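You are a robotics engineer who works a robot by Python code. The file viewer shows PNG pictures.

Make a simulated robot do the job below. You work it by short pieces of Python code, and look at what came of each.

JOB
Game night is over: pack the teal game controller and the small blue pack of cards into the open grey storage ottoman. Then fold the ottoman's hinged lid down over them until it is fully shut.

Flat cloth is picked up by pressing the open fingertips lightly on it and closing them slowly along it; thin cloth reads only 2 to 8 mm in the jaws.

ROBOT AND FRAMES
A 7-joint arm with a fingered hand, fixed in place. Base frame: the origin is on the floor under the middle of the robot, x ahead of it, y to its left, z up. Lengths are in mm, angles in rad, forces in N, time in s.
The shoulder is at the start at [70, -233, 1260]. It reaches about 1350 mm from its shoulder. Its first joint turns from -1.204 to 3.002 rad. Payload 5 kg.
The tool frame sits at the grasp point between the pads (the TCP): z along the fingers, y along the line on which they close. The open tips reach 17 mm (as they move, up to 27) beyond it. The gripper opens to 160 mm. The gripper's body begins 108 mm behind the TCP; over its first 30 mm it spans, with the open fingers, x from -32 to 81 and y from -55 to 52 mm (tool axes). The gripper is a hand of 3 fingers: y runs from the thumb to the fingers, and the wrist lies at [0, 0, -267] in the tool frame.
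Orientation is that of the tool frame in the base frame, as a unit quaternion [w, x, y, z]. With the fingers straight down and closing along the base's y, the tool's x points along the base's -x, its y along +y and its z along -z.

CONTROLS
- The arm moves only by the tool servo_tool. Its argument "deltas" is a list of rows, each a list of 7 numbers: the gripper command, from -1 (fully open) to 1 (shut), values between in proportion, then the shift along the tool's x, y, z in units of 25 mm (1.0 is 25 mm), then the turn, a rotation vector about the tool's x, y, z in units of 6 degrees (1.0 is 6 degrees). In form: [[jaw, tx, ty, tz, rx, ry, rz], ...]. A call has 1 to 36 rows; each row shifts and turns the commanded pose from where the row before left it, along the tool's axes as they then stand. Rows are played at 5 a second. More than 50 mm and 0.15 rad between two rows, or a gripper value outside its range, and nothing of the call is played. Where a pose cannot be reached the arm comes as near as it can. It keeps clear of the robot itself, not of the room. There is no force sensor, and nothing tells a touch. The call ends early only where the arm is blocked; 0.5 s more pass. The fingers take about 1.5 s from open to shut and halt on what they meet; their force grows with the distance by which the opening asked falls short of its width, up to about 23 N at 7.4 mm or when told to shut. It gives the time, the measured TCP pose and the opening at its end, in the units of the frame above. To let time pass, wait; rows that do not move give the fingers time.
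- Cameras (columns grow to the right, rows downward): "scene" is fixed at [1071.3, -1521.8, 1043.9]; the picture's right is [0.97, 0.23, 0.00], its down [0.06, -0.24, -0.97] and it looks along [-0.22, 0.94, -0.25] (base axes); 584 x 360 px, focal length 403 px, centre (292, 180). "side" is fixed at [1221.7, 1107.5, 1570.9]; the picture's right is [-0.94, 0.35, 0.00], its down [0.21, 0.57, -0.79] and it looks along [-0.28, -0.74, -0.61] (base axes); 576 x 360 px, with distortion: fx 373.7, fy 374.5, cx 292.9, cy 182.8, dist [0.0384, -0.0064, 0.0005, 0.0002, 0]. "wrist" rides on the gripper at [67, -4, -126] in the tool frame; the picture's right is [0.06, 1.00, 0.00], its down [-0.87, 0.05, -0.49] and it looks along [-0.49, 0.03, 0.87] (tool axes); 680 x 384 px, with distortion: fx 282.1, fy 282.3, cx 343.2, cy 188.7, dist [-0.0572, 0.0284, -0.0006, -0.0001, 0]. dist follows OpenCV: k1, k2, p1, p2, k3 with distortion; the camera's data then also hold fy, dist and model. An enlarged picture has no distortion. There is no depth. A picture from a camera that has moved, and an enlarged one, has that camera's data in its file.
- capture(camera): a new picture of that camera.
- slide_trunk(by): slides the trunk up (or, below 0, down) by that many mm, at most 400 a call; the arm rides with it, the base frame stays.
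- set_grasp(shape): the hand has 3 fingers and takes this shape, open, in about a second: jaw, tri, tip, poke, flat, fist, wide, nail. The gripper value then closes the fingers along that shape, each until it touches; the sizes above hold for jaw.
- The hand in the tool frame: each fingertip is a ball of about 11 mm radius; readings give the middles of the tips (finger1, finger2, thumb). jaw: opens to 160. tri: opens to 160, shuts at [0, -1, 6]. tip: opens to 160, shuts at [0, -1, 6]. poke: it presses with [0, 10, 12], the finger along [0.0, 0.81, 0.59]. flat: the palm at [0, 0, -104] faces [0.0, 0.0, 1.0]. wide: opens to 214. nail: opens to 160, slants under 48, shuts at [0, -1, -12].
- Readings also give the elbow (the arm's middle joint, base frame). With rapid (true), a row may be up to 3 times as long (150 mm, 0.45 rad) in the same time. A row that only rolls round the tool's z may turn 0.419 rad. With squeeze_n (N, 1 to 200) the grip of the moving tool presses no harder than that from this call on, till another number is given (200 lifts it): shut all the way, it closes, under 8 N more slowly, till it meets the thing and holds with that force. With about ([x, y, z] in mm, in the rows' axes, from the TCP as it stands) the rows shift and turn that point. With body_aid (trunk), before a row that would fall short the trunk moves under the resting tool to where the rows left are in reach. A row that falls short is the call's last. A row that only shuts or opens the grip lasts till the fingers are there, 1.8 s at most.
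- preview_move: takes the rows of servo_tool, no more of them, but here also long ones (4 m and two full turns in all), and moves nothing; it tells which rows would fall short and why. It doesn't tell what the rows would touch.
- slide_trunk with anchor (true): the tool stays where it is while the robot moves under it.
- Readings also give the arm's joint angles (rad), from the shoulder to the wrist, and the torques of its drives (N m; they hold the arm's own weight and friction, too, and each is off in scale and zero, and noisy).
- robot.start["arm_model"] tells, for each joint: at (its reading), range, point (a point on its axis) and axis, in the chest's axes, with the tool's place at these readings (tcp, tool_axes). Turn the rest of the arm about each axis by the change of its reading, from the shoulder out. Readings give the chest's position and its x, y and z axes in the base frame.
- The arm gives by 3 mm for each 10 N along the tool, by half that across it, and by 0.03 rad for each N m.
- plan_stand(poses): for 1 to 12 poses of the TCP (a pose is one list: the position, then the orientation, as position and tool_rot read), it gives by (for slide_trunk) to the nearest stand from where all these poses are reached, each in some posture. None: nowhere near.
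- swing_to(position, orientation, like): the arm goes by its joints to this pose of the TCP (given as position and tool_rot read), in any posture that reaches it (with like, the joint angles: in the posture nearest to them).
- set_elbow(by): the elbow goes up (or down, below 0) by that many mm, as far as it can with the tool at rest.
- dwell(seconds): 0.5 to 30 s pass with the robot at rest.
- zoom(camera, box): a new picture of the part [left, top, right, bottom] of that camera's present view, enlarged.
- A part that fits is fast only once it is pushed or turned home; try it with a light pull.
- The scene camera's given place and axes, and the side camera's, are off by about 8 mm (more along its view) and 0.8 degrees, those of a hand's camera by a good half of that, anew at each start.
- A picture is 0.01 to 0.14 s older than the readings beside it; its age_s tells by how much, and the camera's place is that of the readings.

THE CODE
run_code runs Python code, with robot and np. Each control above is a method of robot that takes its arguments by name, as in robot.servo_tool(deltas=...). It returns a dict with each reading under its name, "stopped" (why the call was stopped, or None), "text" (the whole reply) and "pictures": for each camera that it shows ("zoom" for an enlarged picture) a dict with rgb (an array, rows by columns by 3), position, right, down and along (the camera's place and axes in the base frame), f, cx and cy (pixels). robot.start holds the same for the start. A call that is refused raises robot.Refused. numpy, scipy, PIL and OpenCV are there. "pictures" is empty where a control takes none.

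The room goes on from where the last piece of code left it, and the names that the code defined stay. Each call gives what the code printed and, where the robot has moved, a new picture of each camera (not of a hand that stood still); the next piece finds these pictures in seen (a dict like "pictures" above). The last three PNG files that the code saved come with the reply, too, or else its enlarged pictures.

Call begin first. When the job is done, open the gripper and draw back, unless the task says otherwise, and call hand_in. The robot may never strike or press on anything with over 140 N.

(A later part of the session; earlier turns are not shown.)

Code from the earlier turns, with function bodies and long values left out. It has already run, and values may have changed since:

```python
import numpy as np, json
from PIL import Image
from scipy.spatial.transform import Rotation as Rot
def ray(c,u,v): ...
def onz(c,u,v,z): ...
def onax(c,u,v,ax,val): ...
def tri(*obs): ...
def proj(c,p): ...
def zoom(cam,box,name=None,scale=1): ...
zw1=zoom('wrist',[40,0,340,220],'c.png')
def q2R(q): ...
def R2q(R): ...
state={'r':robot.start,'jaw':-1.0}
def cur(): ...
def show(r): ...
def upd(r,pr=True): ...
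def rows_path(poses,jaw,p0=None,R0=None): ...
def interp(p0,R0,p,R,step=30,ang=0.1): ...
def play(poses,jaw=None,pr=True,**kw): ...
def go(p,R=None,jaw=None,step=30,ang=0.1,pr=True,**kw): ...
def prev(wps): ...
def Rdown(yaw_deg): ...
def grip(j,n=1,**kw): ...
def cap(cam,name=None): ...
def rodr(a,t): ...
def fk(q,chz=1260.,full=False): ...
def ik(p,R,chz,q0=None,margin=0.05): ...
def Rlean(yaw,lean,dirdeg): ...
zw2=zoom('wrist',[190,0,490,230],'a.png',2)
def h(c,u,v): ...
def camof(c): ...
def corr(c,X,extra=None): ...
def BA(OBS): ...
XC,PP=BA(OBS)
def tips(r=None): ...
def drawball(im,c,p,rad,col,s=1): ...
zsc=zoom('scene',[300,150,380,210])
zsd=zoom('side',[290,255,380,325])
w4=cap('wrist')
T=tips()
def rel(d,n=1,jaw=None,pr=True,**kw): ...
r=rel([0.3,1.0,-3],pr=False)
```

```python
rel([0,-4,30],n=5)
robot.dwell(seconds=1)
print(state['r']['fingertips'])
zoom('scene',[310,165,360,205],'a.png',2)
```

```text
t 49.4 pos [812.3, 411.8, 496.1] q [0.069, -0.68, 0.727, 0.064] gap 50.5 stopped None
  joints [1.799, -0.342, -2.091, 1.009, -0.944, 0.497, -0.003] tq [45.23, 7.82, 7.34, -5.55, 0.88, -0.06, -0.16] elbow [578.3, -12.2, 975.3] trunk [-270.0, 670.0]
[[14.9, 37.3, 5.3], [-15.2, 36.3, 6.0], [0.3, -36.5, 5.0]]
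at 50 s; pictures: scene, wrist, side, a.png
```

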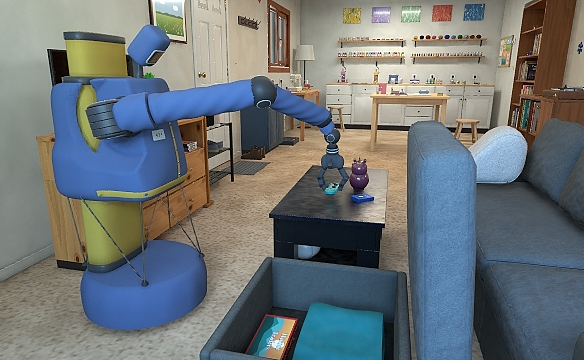

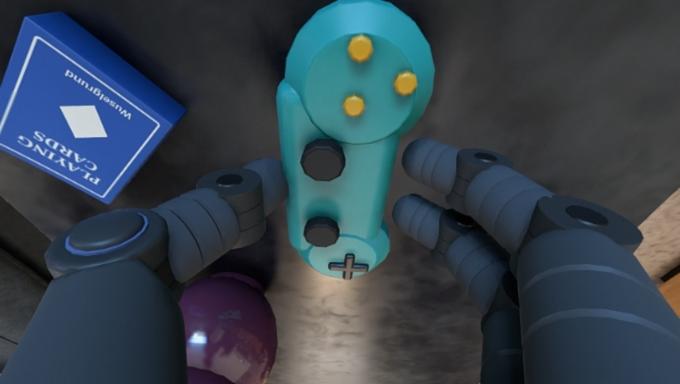

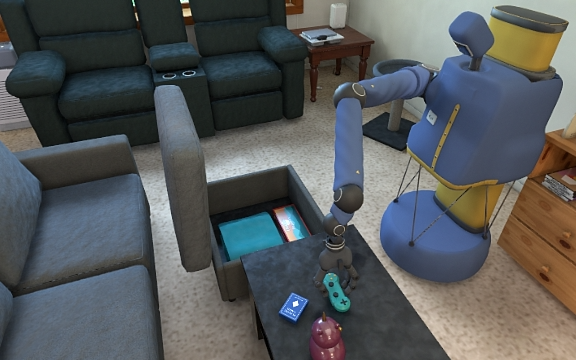

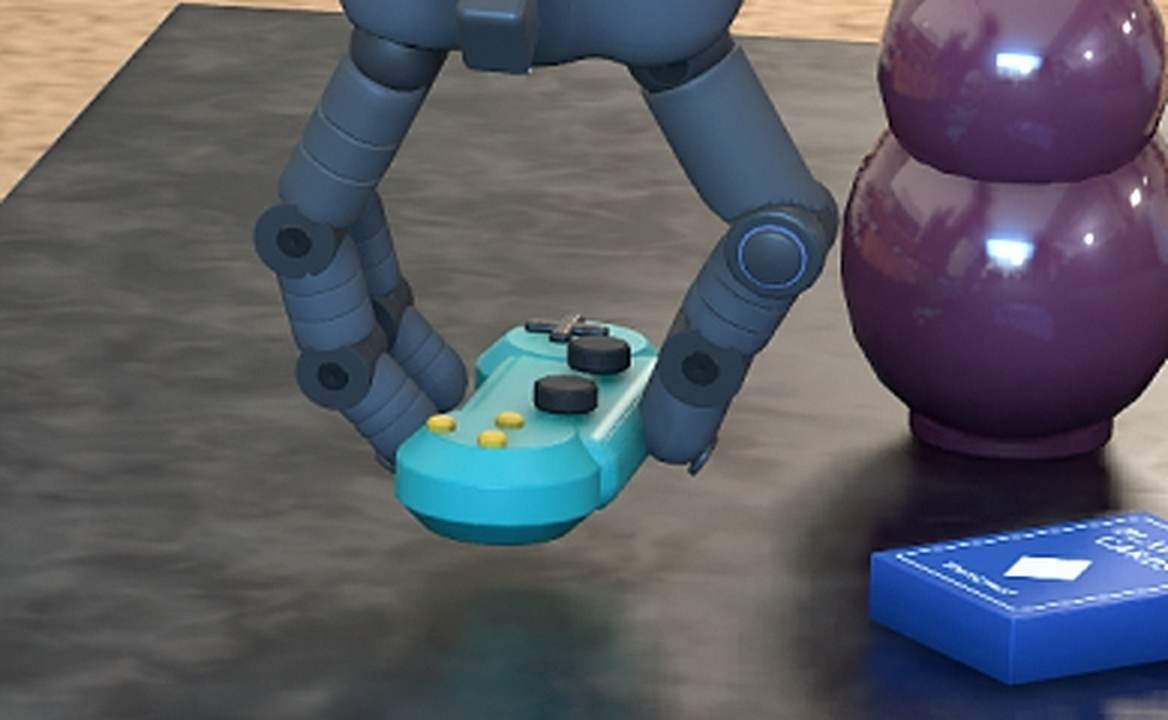

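```python
p,Rg=cur()
def yawR(R,deg): return Rot.from_euler('z',deg,degrees=True).as_matrix()@R
Rp=yawR(Rg,-86)
wps=[([805,370,560],Rg),([820,100,560],yawR(Rg,-40)),([880,-205,520],Rp),([930,-205,330],Rp),([930,-205,170],Rp)]
prev(wps)
def path(wps,step=25,ang=0.08,**kw):
    p0,R0=cur();poses=[]
    for p,R in wps:
        poses+=interp(p0,R0,p,R,step,ang);p0,R0=np.array(p,float),R
    return play(poses,**kw)
path(wps[:3])
wA=cap('wrist')
```

```text
every row is in reach
fingertips at the last pose, as now bent (base frame): [[916.0, -169.0, 164.0], [945.0, -169.0, 170.0], [930.0, -242.0, 169.0]]
t 56.5 pos [878.7, -205.6, 522.2] q [0.098, -0.001, 0.995, 0.001] gap 50.5 stopped None
  joints [1.861, 0.59, -2.035, 1.655, -1.152, 0.038, 1.054] tq [44.69, -6.07, 11.0, -1.3, 0.73, -0.34, -0.31] elbow [541.2, -517.2, 1002.7] trunk [-270.0, 670.0]
at 56 s; pictures: scene, wrist, side
```

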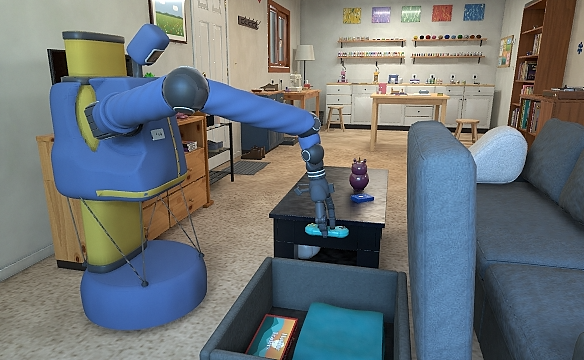

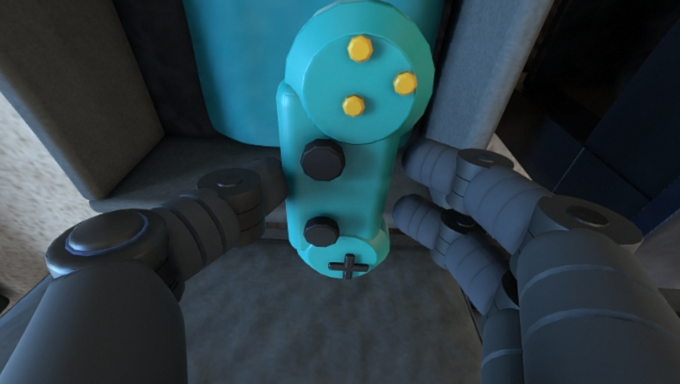

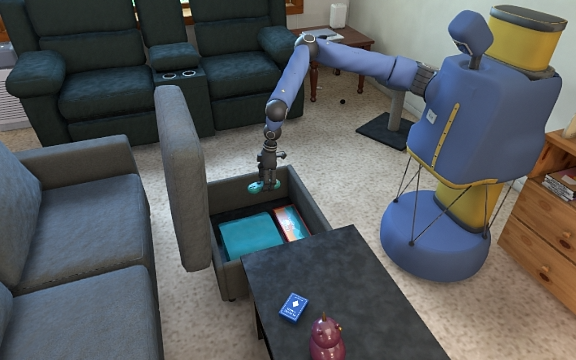

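```python
path([([930,-215,400],Rp),([935,-215,265],Rp)])
zA=zoom('scene',[270,270,410,360],'a.png',2);zB=zoom('side',[205,190,315,270],'b.png',2)
```

```text
t 59.4 pos [932.1, -215.7, 262.9] q [0.095, 0.0, 0.996, -0.001] gap 50.5 stopped None
  joints [1.52, 0.459, -2.11, 1.288, -0.895, -0.047, 0.874] tq [48.46, -0.34, 9.77, -0.4, 0.7, -0.24, -0.12] elbow [588.5, -453.8, 842.3] trunk [-270.0, 670.0]
at 59 s; pictures: scene, wrist, side, a.png, b.png
```

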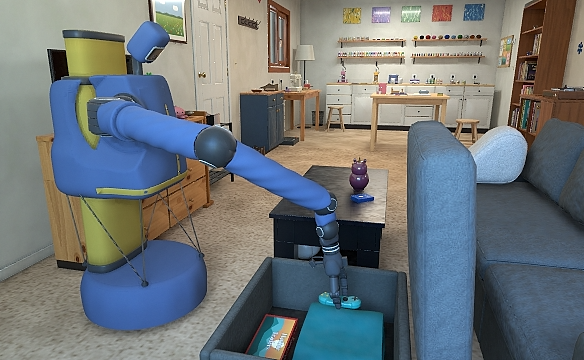

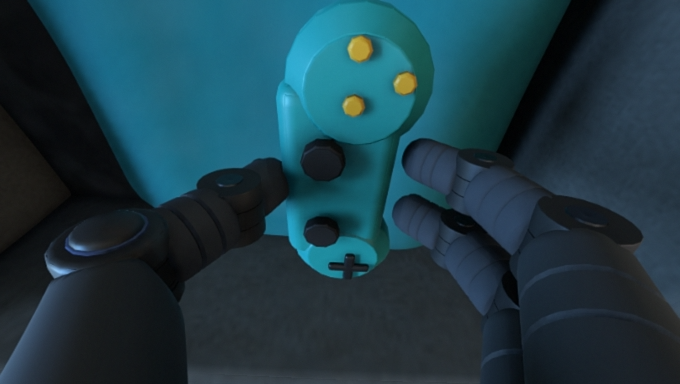

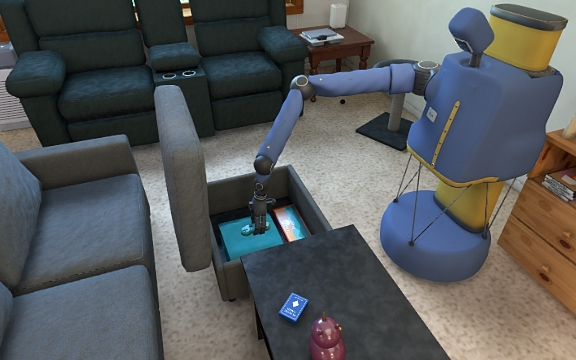

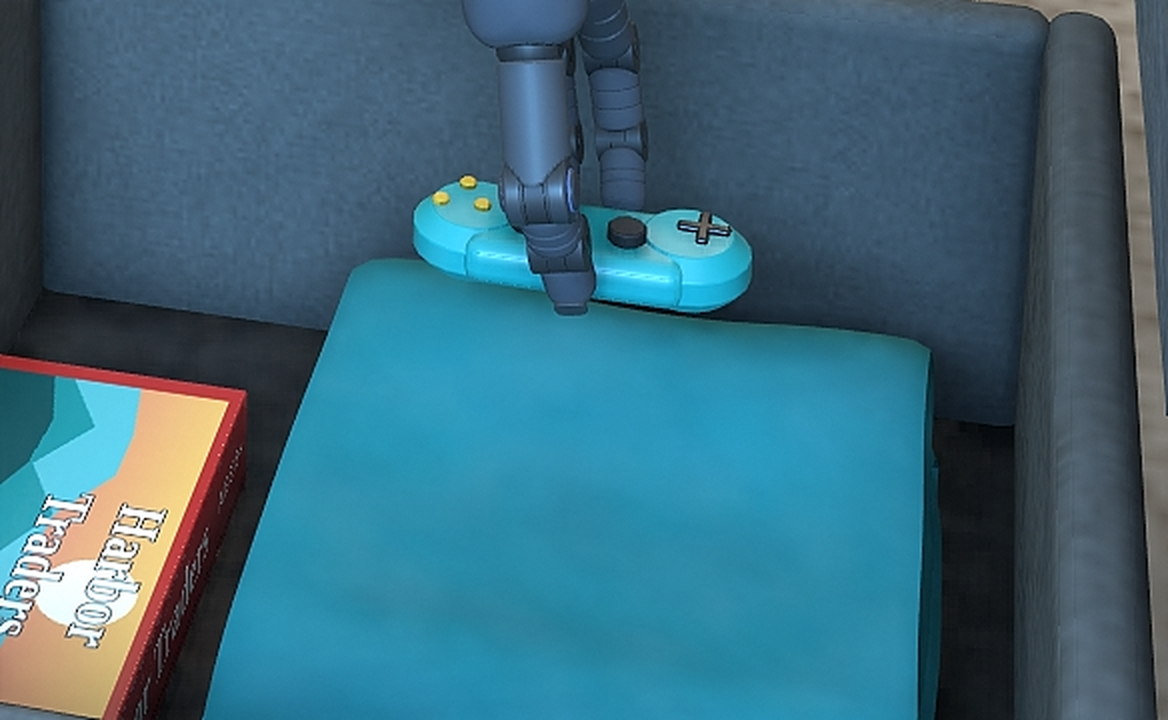

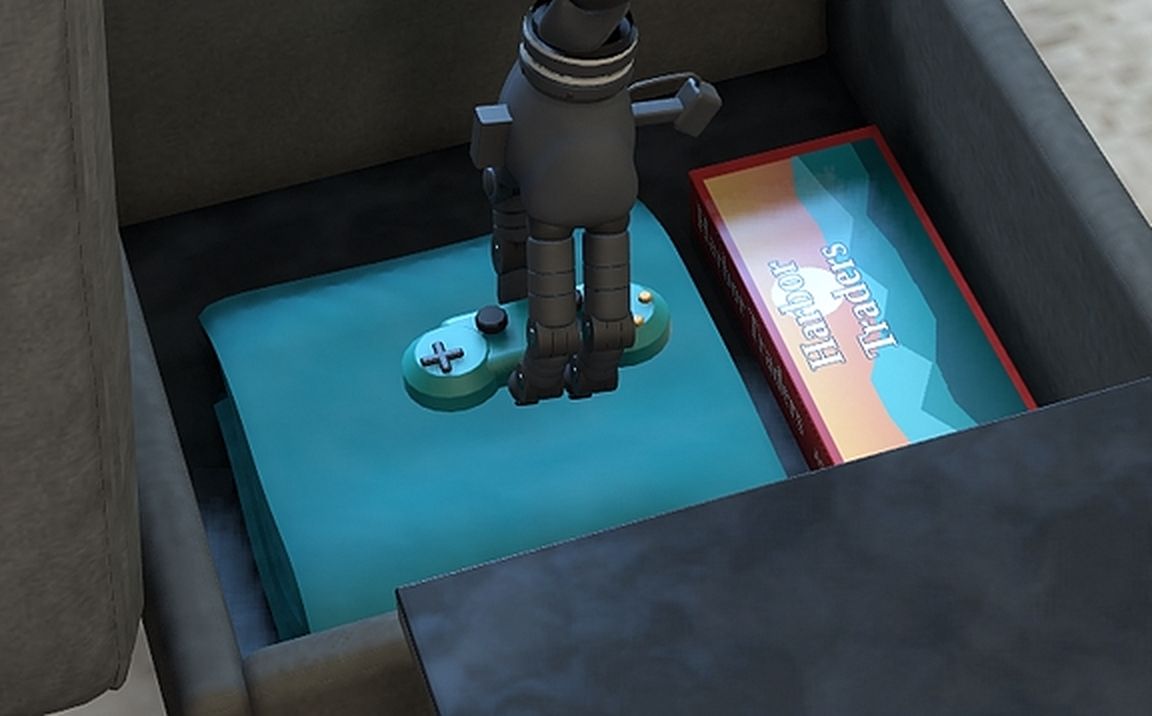

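```python
def hc(c,u,v): return (corr(c,XC),(u-0.5)/2,(v-0.5)/2)
def lineplane(a,b):
    o,d1=ray(*a);_,d2=ray(*b);n=np.cross(d1,d2);return o,n/np.linalg.norm(n)
def hit(pl,ob):
    o,d=ray(*ob);return o+d*((pl[0]-o)@pl[1])/(d@pl[1])
pl=lineplane(hc(zw2,560,196),hc(zw2,860,222))
for uv in ((345,285),(300,400),(250,560),(207,700)): print('near',hit(pl,hc(zA,*uv)))
for uv in ((660,225),(720,350),(787,478)): print('near side',hit(pl,hc(zB,*uv)))
pl=lineplane(hc(zw2,580,474),hc(zw2,810,492))
for uv in ((930,355),(922,500),(918,700)): print('far',hit(pl,hc(zA,*uv)))
for uv in ((220,365),(260,470),(308,630)): print('far side',hit(pl,hc(zB,*uv)))
print('dpad',tri(hc(zA,704,227),hc(zB,442,356)), 'expected z',262.9+478.3-5-468.5)
print('floor',tri(hc(zA,1012,425),hc(zw2,875,492)), tri(hc(zB,828,52),(corr(zw1,XC),237,45)))
```

```text
near [ 805.181 -122.097  163.618]
near [ 803.479 -220.117  162.969]
near [ 803.458 -323.528  151.481]
near [ 803.559 -403.011  141.943]
near side [ 803.123 -403.357  144.557]
near side [ 804.544 -280.168  149.74 ]
near side [ 804.896 -157.915  161.331]
far [1085.341 -124.274  169.654]
far [1084.717 -231.729  165.57 ]
far [1086.845 -350.422  154.963]
far side [1086.773 -368.554  154.201]
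far side [1083.877 -265.459  165.681]
far side [1085.209 -137.108  169.292]
dpad (array([ 983.429, -209.714,  272.276]), array([0.112, 0.112])) expected z 267.70000000000005
floor (array([1126.483,  -31.015,   76.112]), array([2.375, 2.375])) (array([ 626.295, -582.63 ,   93.992]), array([1.03, 1.03]))
at 59 s; pictures: none, as the robot has not moved
```

```python
def btns(c):
    im=c['rgb'].astype(int); m=(im[...,0]>im[...,2]+60)&(im[...,1]>im[...,2]+40); m[:,:300]=0;m[:,450:]=0;m[150:]=0
    ys,xs=np.nonzero(m); return np.array([xs.mean(),ys.mean(),len(xs)])
go([938,-215,203],Rp,step=12)
print(btns(cap('wrist')))
for i in range(5):
    r=rel([0,0,-4],pr=False); print(r['position'],r['joint torques'],r['fingertips'],btns(cap('wrist')))
zA2=zoom('scene',[300,290,390,350],'a.png',2)
```

```text
t 61.4 pos [939.2, -216.8, 205.5] q [0.095, 0.0, 0.996, -0.001] gap 50.5 stopped None
  joints [1.436, 0.421, -2.108, 1.182, -0.846, -0.049, 0.829] tq [49.41, 1.05, 9.11, 0.13, 0.76, -0.42, -0.27] elbow [591.4, -433.7, 800.5] trunk [-271.0, 669.0]
[ 372.809   75.106 1063.   ]
[937.3, -215.0, 200.1] [49.32, 0.99, 9.5, 0.02, 0.78, -0.34, -0.22] [[14.9, 37.3, 5.3], [-15.2, 36.3, 6.0], [0.3, -36.5, 5.0]] [ 372.848   74.925 1040.   ]
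[939.2, -216.2, 196.6] [49.66, 1.71, 8.67, -0.01, 0.85, -0.33, -0.2] [[14.9, 37.3, 5.3], [-15.2, 36.3, 6.0], [0.3, -36.5, 5.0]] [ 372.812   75.037 1047.   ]
[938.2, -216.9, 193.0] [46.62, 0.56, 7.26, -0.34, 0.55, -0.18, -0.14] [[14.9, 37.3, 5.3], [-15.2, 36.3, 6.0], [0.3, -36.5, 5.0]] [ 372.946   75.352 1077.   ]
[938.5, -215.7, 190.6] [45.94, 0.51, 7.13, 0.05, 0.62, -0.23, -0.29] [[14.9, 37.3, 5.3], [-15.2, 36.3, 6.0], [0.3, -36.5, 5.0]] [ 372.79    75.326 1068.   ]
[939.2, -216.4, 187.1] [44.92, 0.88, 6.74, -0.42, 0.6, -0.07, -0.23] [[14.9, 37.3, 5.3], [-15.2, 36.3, 6.0], [0.3, -36.5, 5.0]] [ 372.791   75.301 1058.   ]
at 64 s; pictures: scene, wrist, side, a.png
```

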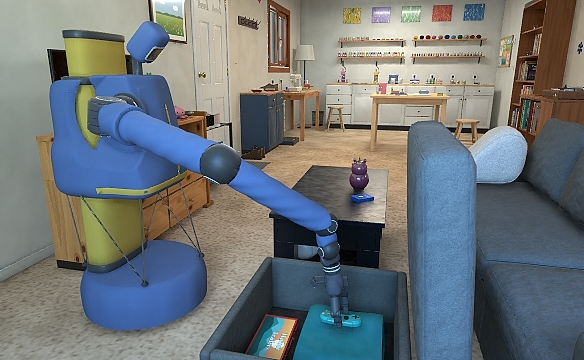

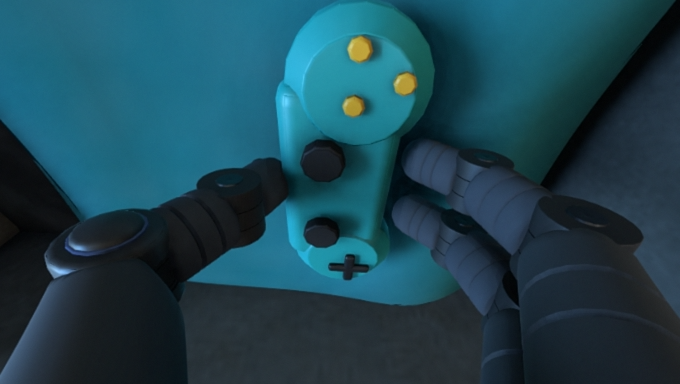

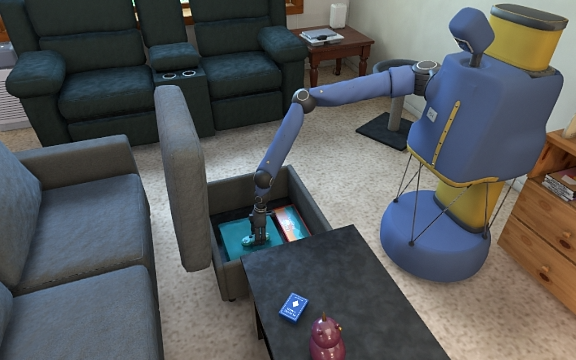

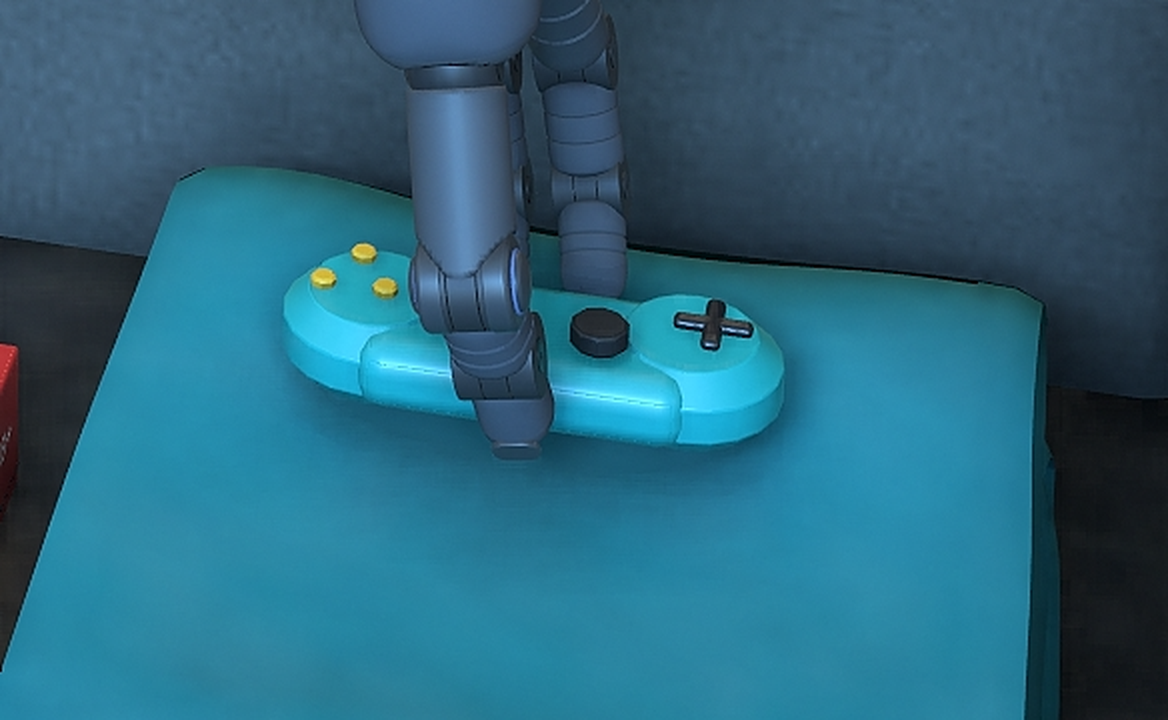

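```python
for i in range(1):
    r=rel([0,0,-3],pr=False); print(r['position'],r['joint torques'],r['fingertips'],btns(cap('wrist')))
for i in range(3):
    r=upd(robot.dwell(seconds=0.5),False); print(r['position'],r['joint torques'])
zoom('side',[230,220,290,260],'a.png',2)
```

```text
[938.3, -215.5, 184.4] [44.78, 1.27, 7.0, -0.29, 0.59, -0.1, -0.21] [[14.9, 37.3, 5.3], [-15.2, 36.3, 6.0], [0.3, -36.5, 5.0]] [ 372.867   75.366 1067.   ]
[938.3, -215.5, 184.0] [44.55, 0.88, 5.85, -0.45, 0.56, -0.07, -0.13]
[938.3, -215.5, 184.0] [45.01, 0.99, 6.72, 0.32, 0.51, -0.13, -0.22]
[938.3, -215.5, 184.1] [44.46, 0.98, 6.96, 0.27, 0.55, -0.09, -0.15]
at 66 s; pictures: scene, wrist, side, a.png
```

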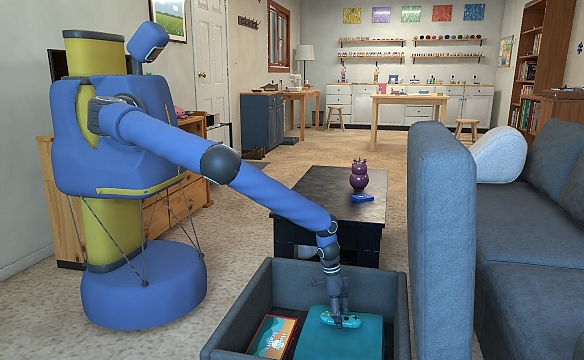

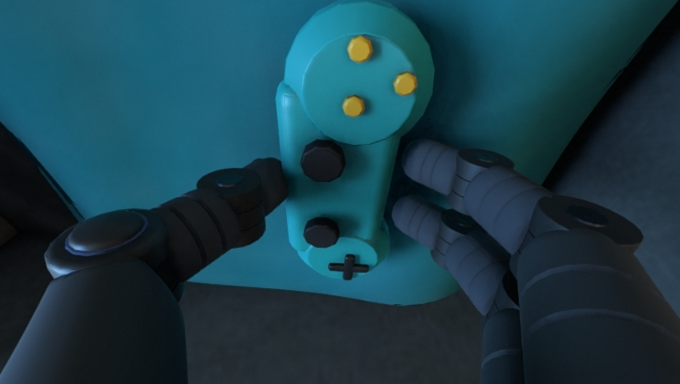

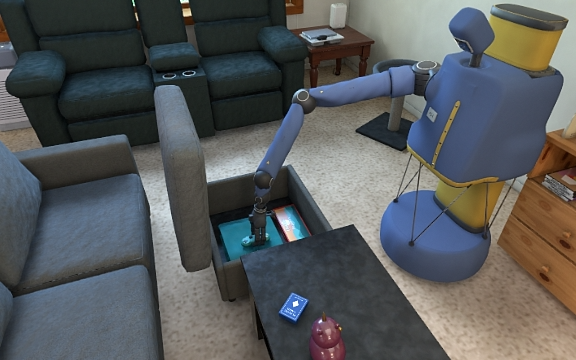

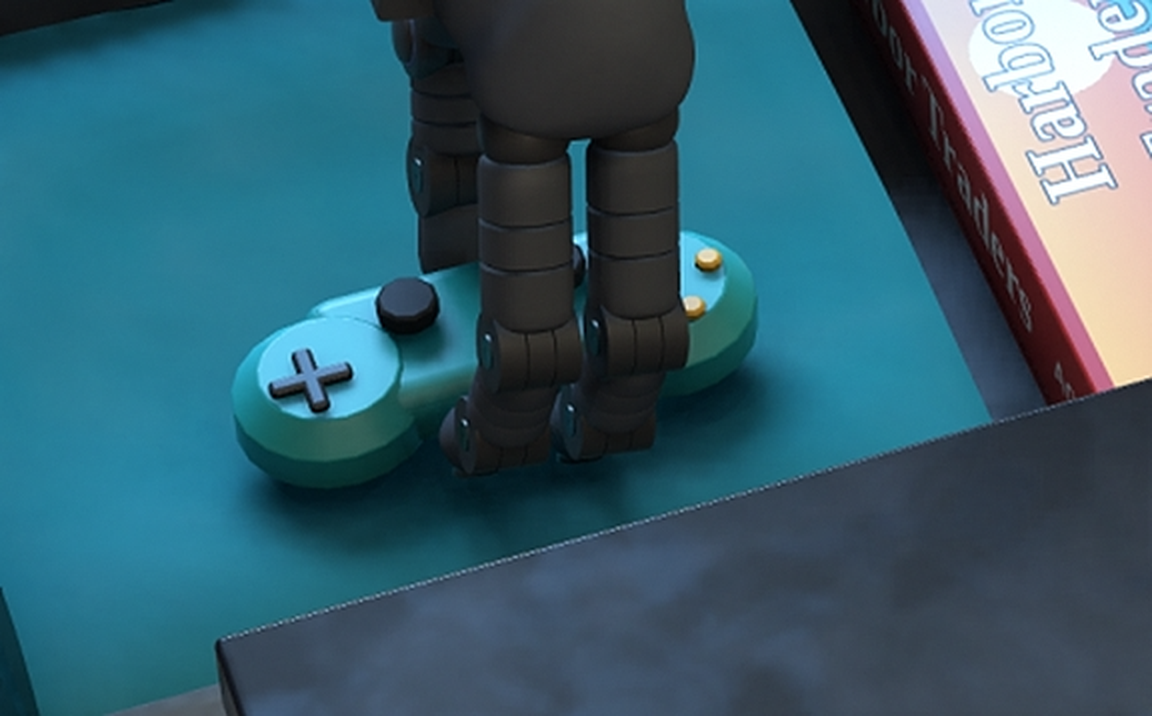

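```python
grip(0.2);grip(-0.05)
wR=cap('wrist','a.png')
p,R=cur()
go(p+[-12,0,70],R,step=12)
go([860,-260,480],R,step=30)
zoom('scene',[270,270,410,360],'b.png',2)
```

```text
t 67.7 pos [938.6, -215.8, 184.1] q [0.095, 0.0, 0.996, 0.001] gap 64.8 stopped None
  joints [1.407, 0.408, -2.107, 1.143, -0.827, -0.045, 0.81] tq [45.53, 0.24, 7.2, 0.63, 0.82, -0.07, -0.21] elbow [588.5, -426.8, 782.0] trunk [-279.0, 661.0]
t 68.8 pos [938.7, -215.4, 184.1] q [0.095, 0.0, 0.996, 0.002] gap 86.9 stopped None
  joints [1.407, 0.41, -2.107, 1.143, -0.826, -0.044, 0.81] tq [45.29, 0.59, 6.94, 0.08, 0.48, -0.35, -0.08] elbow [588.5, -426.8, 782.0] trunk [-279.0, 661.0]
t 70.6 pos [925.4, -216.3, 252.0] q [0.092, 0.0, 0.996, -0.001] gap 83.6 stopped None
  joints [1.487, 0.469, -2.066, 1.285, -0.916, -0.075, 0.855] tq [47.42, 0.35, 8.75, 0.24, 0.57, -0.17, -0.25] elbow [582.2, -457.5, 828.1] trunk [-271.0, 669.0]
t 72.8 pos [862.5, -257.6, 479.8] q [0.096, -0.001, 0.995, 0.001] gap 83.6 stopped None
  joints [1.778, 0.686, -1.986, 1.676, -1.164, -0.035, 0.977] tq [42.28, -4.5, 11.4, -0.46, 0.61, -0.22, -0.24] elbow [519.9, -562.2, 958.2] trunk [-271.0, 669.0]
at 73 s; pictures: scene, wrist, side, a.png, b.png
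```

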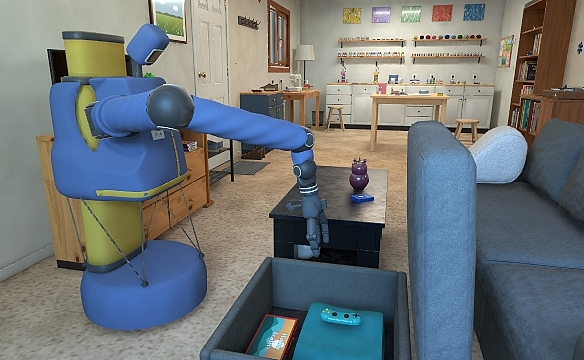

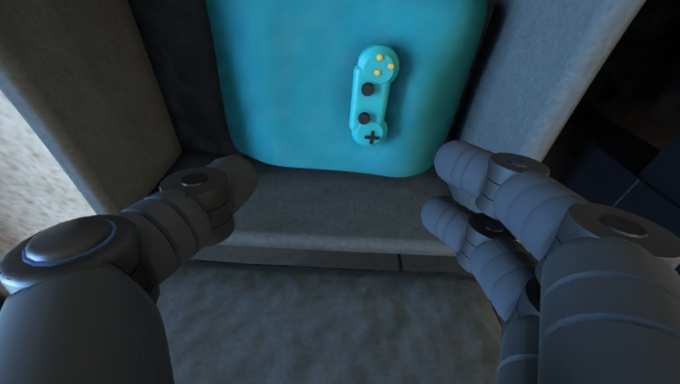

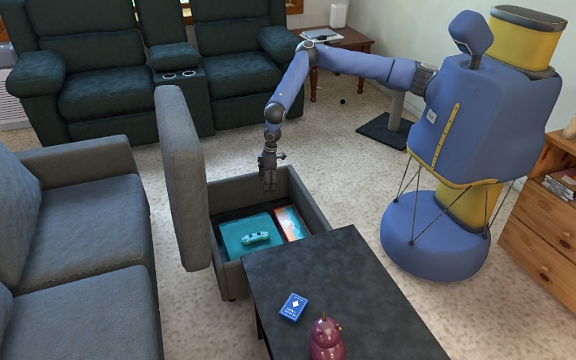

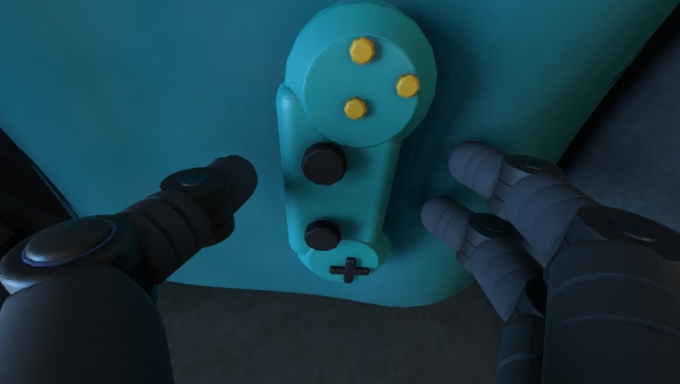

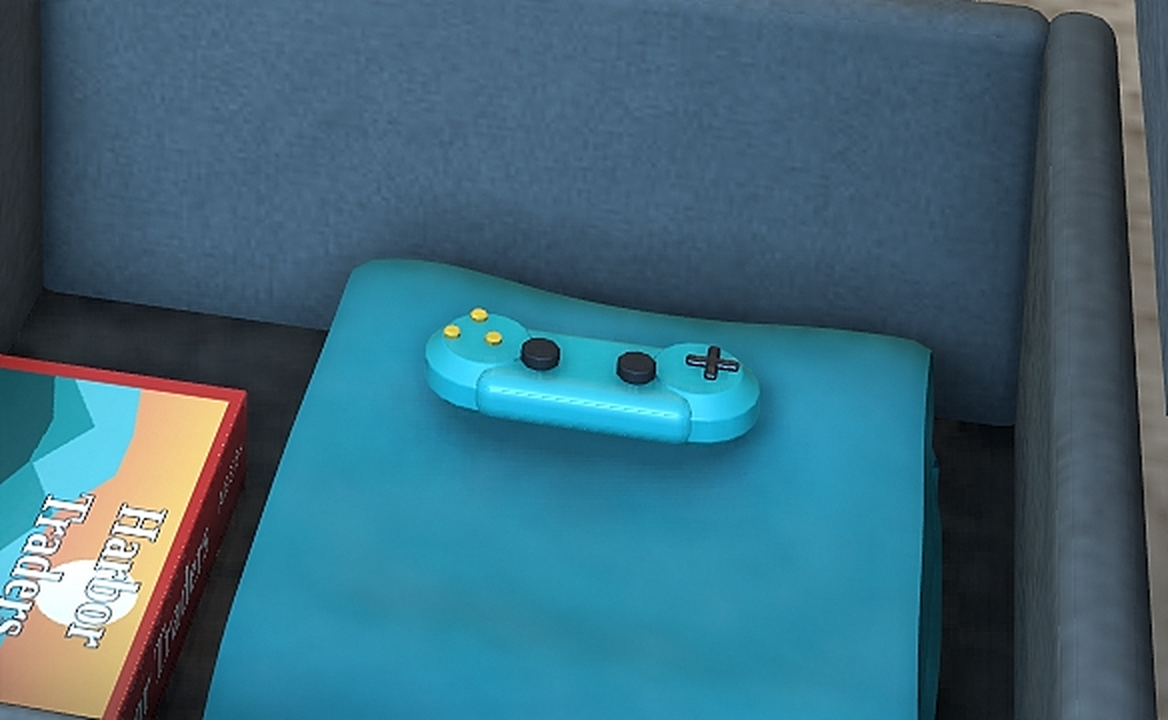

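```python
zA3=zoom('scene',[300,290,390,350],'a.png',2);zB3=zoom('side',[230,220,290,260],'b.png',2)
print(state['r']['text'])
print(proj(corr(zA2,XC),[989.6,-209.5,272.3-(262.9-187.1)])*2, 'observed (713,325)')
print(hit((np.array([0,-209.5,0]),np.array([0,1.,0])),hc(zA2,713,325)))
```

```text
time_s: 72.8
position: [862.5, -257.6, 479.8]
tool_rot: [0.096, -0.001, 0.995, 0.001]
finger_gap: 83.6
shape: jaw
fingertips: [[14.9, 52.0, 5.8], [-15.6, 51.7, 5.6], [0.0, -53.6, 5.1]]
joint angles: [1.778, 0.686, -1.986, 1.676, -1.164, -0.035, 0.977]
joint torques: [42.28, -4.5, 11.4, -0.46, 0.61, -0.22, -0.24]
elbow: [519.9, -562.2, 958.2]
joints allow a turn about the tool's z of: [2.094, -4.189]
trunk travel left (down, up): [-271.0, 669.0]
chest position: [5.9, -4.1, 878.3]
chest axes: [[1.0, 0.0002, -0.0048], [-0.0001, 1.0, 0.004], [0.0048, -0.004, 1.0]]
[713.817 327.729] observed (713,325)
[ 989.272 -209.5    197.557]
at 73 s; pictures: a.png, b.png
```

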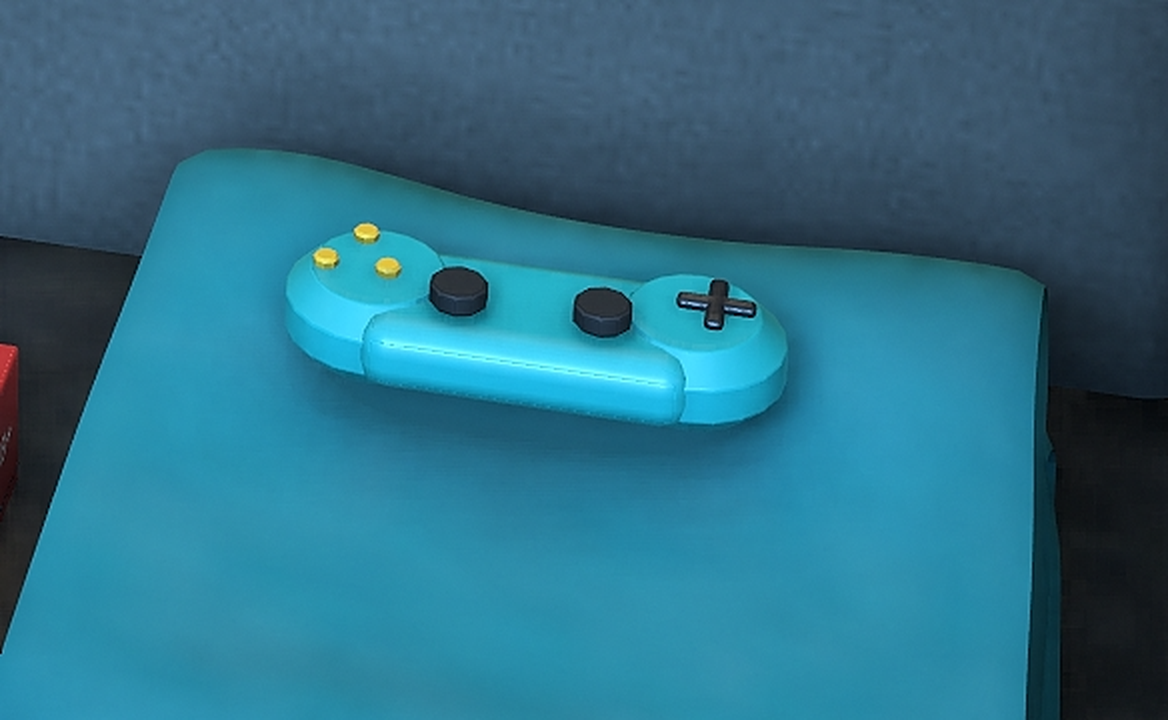

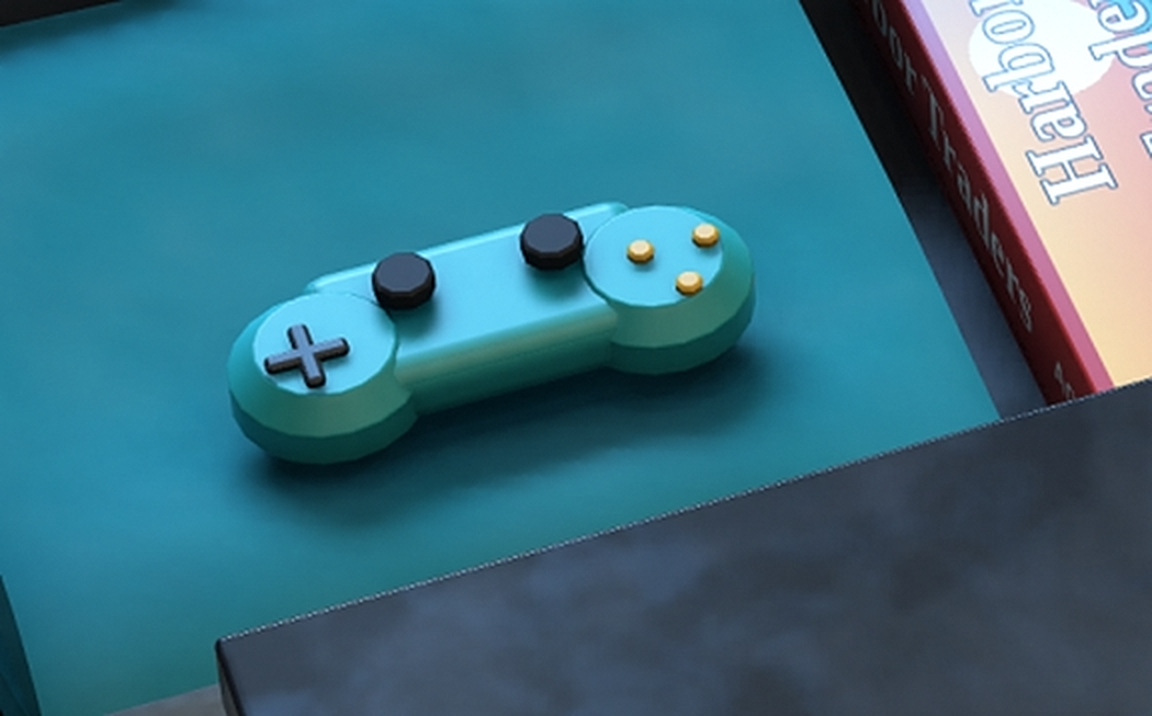

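```python
Cc=np.mean([PP[k] for k in ('cardA','cardB','cardC','cardD')],axis=0); u=np.array([np.cos(np.radians(40.2)),np.sin(np.radians(40.2)),0])
print(Cc)
for back in (0,10,20):
  for lean in (13,15,17,19,21):
    g=Cc-u*back; g[2]=467
    print(back,lean,[round(float(ik(g,Rlean(40.2,lean,40.2),chz,margin=0.0)[1]),1) for chz in (880,840,800,760,720)])
```

```text
[957.134 398.631 468.035]
0 13 [21.4, 19.9, 19.1, 19.1, 19.9]
0 15 [13.8, 12.2, 11.4, 11.4, 12.2]
0 17 [6.1, 4.5, 3.7, 3.8, 4.5]
0 19 [0.0, 0.0, 0.0, 0.0, 0.0]
0 21 [0.0, 0.0, 0.0, 0.0, 0.0]
10 13 [14.9, 13.4, 12.7, 12.7, 13.6]
10 15 [7.2, 5.7, 4.9, 5.0, 5.9]
10 17 [0.0, 0.0, 0.0, 0.0, 0.0]
10 19 [0.0, 0.0, 0.0, 0.0, 0.0]
10 21 [0.0, 0.0, 0.0, 0.0, 0.0]
20 13 [8.3, 6.9, 6.2, 6.4, 7.3]
20 15 [0.6, 0.0, 0.0, 0.0, 0.0]
20 17 [0.0, 0.0, 0.0, 0.0, 0.0]
20 19 [0.0, 0.0, 0.0, 0.0, 0.0]
20 21 [0.0, 0.0, 0.0, 0.0, 0.0]
at 73 s; pictures: none, as the robot has not moved
```

```python
Rk=Rlean(40.2,18,40.2)
Gk=Cc-u*12; Gk[2]=468
pre=Gk-u*22+[0,0,65]
p,R=cur()
path([([850,-200,580],R),([860,200,580],Rk),(pre,Rk)],step=35,jaw=-0.15)
prev([(Gk,Rk)])
wk=cap('wrist')
for k in ('cardA','cardB','cardC','cardD'): print(k,proj(corr(wk,XC),PP[k]))
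```

```text
t 77.7 pos [928.5, 376.8, 537.0] q [0.146, -0.338, 0.928, 0.053] gap 91.3 stopped None
  joints [1.745, -0.29, -1.97, 0.876, -1.038, 0.251, 0.579] tq [45.98, 4.1, 6.55, -5.18, 1.15, -0.23, -0.31] elbow [592.3, -35.9, 957.4] trunk [-271.0, 669.0]
every row is in reach
fingertips at the last pose, as now bent (base frame): [[902.0, 424.0, 456.0], [924.0, 443.0, 465.0], [986.0, 347.0, 461.0]]
cardA [299.028 191.398]
cardB [374.703 195.408]
cardC [393.916  99.926]
cardD [290.702  93.327]
at 78 s; pictures: scene, wrist, side
```

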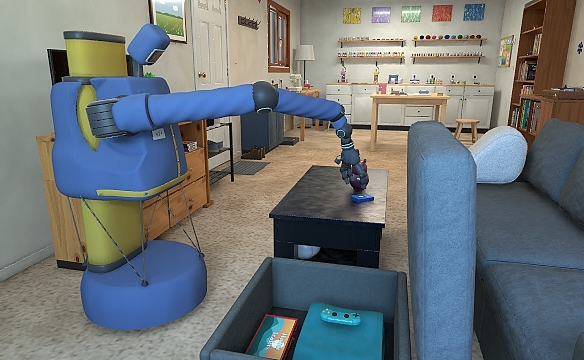

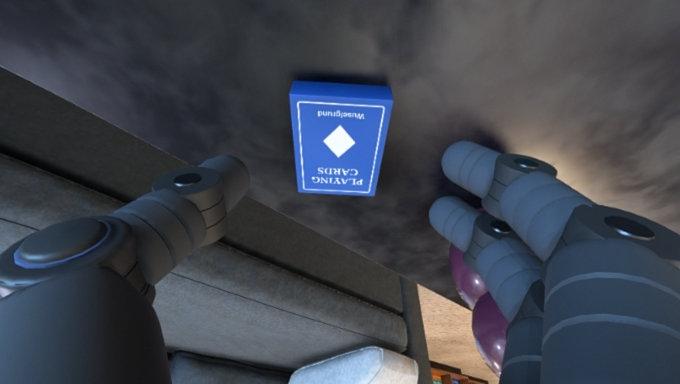

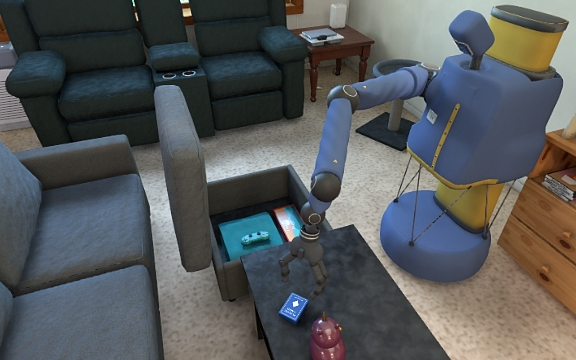

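```python
Rk2=Rot.from_rotvec(u*np.radians(2.0)).as_matrix()@Rk
prev([(Gk,Rk2)])
go(Gk+[0,0,25],Rk2,step=15,jaw=-0.1)
go(Gk+[0,0,8],Rk2,step=6)
print(tips())
zoom('scene',[335,170,390,210],'a.png',2);zoom('side',[265,275,325,325],'b.png',2)
```

```text
every row is in reach
fingertips at the last pose, as now bent (base frame): [[902.0, 424.0, 458.0], [924.0, 443.0, 467.0], [986.0, 347.0, 459.0]]
t 79.5 pos [947.8, 389.1, 491.6] q [0.143, -0.34, 0.927, 0.072] gap 87.6 stopped None
  joints [1.667, -0.339, -2.004, 0.73, -0.993, 0.295, 0.51] tq [47.27, 4.18, 6.38, -3.87, 1.32, -0.22, -0.19] elbow [585.5, -13.9, 914.0] trunk [-271.0, 669.0]
t 80.6 pos [950.2, 391.5, 475.2] q [0.139, -0.337, 0.929, 0.068] gap 87.6 stopped None
  joints [1.646, -0.36, -2.019, 0.689, -0.995, 0.3, 0.503] tq [46.88, 2.11, 5.99, -4.14, 1.28, -0.24, -0.14] elbow [584.8, -3.3, 902.6] trunk [-271.0, 669.0]
[[905.579 426.07  466.933]
 [926.84  443.122 475.612]
 [987.221 349.456 468.388]]
at 81 s; pictures: scene, wrist, side, a.png, b.png
```

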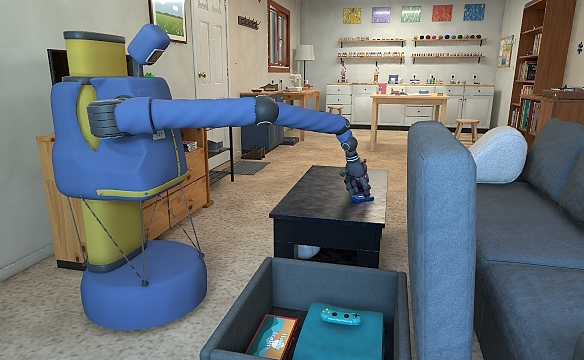

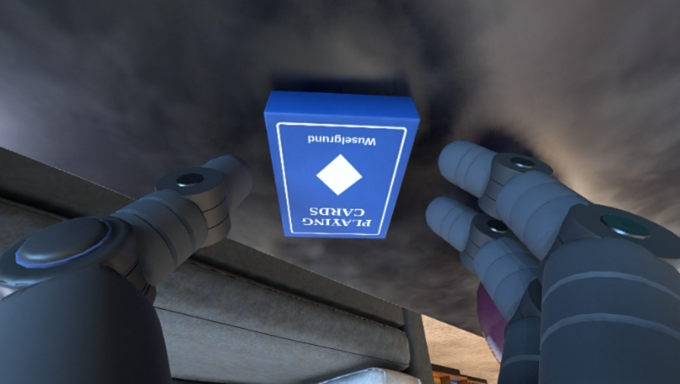

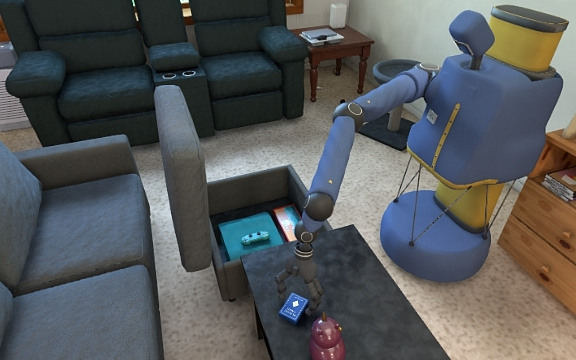

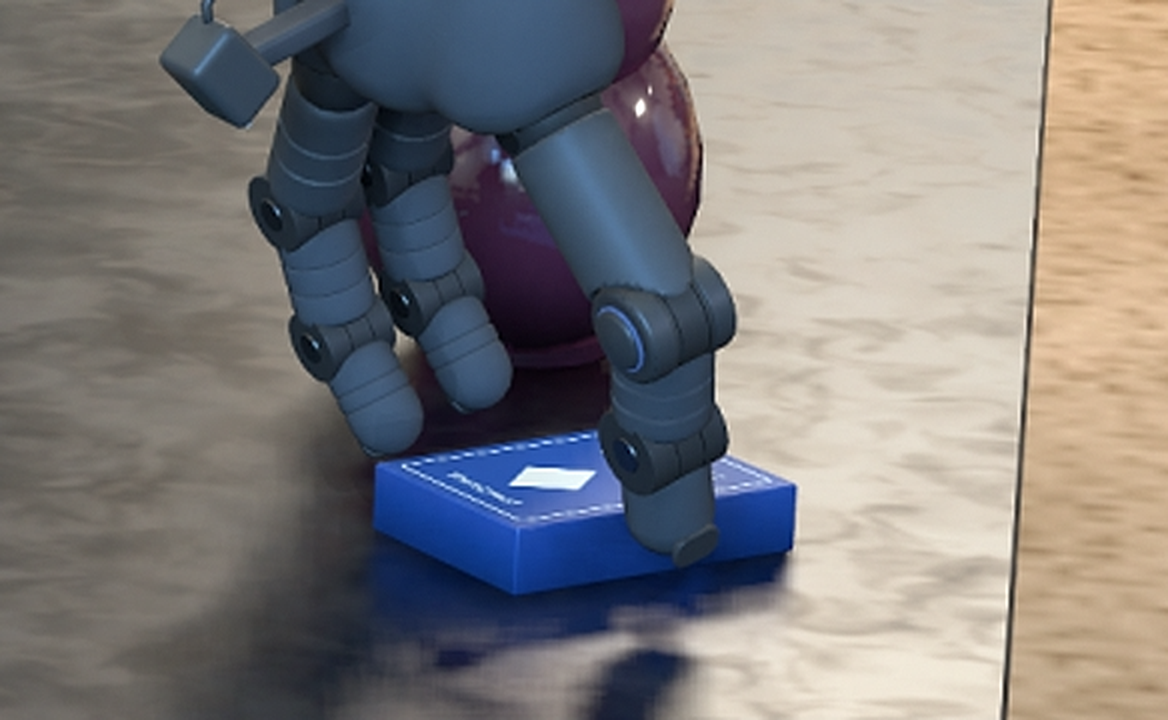

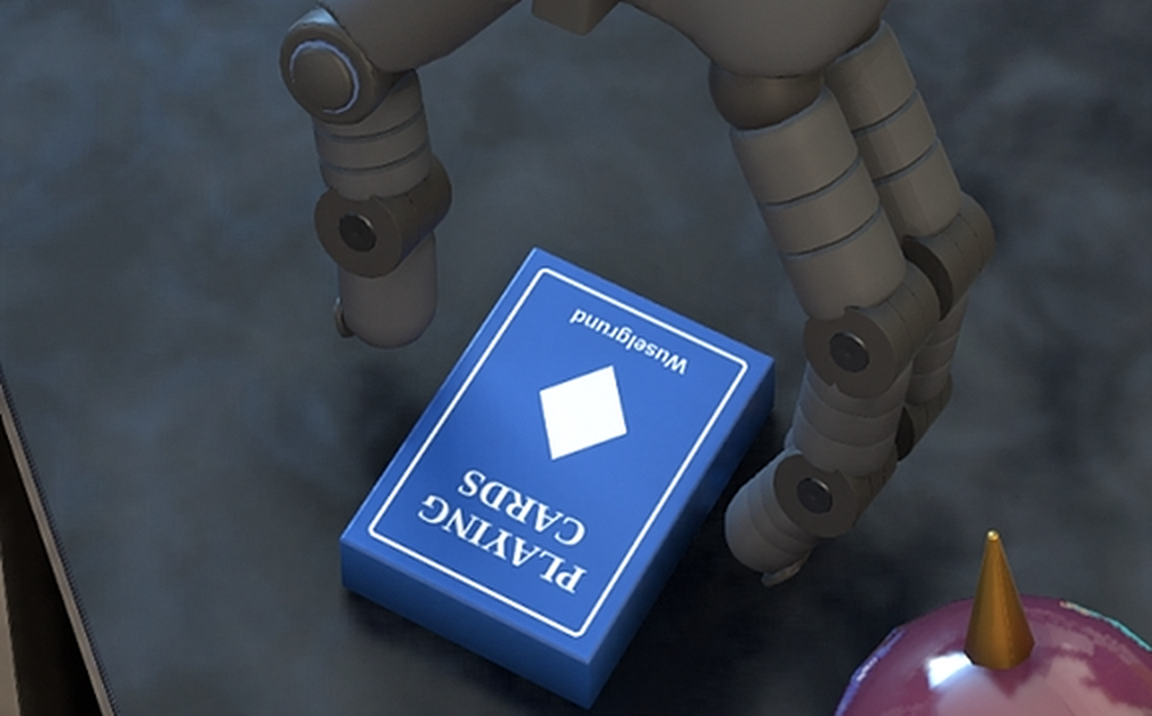

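```python
for i in range(3):
    r=rel([-0.3,-0.3,-3],pr=False); print(r['position'],r['joint torques'],tips()[:,2],r['trunk travel left (down, up)'],r['fingertips'])
zoom('scene',[335,170,390,210],'a.png',2)
```

```text
[949.8, 391.0, 473.1] [47.37, 2.63, 5.46, -3.64, 1.21, -0.33, -0.16] [464.789 473.521 466.312] [-271.0, 669.0] [[14.3, 54.9, 6.0], [-14.3, 54.5, 6.0], [0.4, -56.2, 5.1]]
[947.9, 391.2, 469.9] [47.06, 1.65, 5.77, -3.86, 1.34, -0.29, -0.18] [461.589 470.321 463.112] [-271.0, 669.0] [[14.3, 54.9, 6.0], [-14.3, 54.5, 6.0], [0.4, -56.2, 5.1]]
[946.6, 389.9, 466.4] [47.4, 2.01, 6.01, -4.06, 1.21, -0.25, -0.22] [458.089 466.821 459.612] [-271.0, 669.0] [[14.3, 54.9, 6.0], [-14.3, 54.5, 6.0], [0.4, -56.2, 5.1]]
at 82 s; pictures: scene, wrist, side, a.png
```

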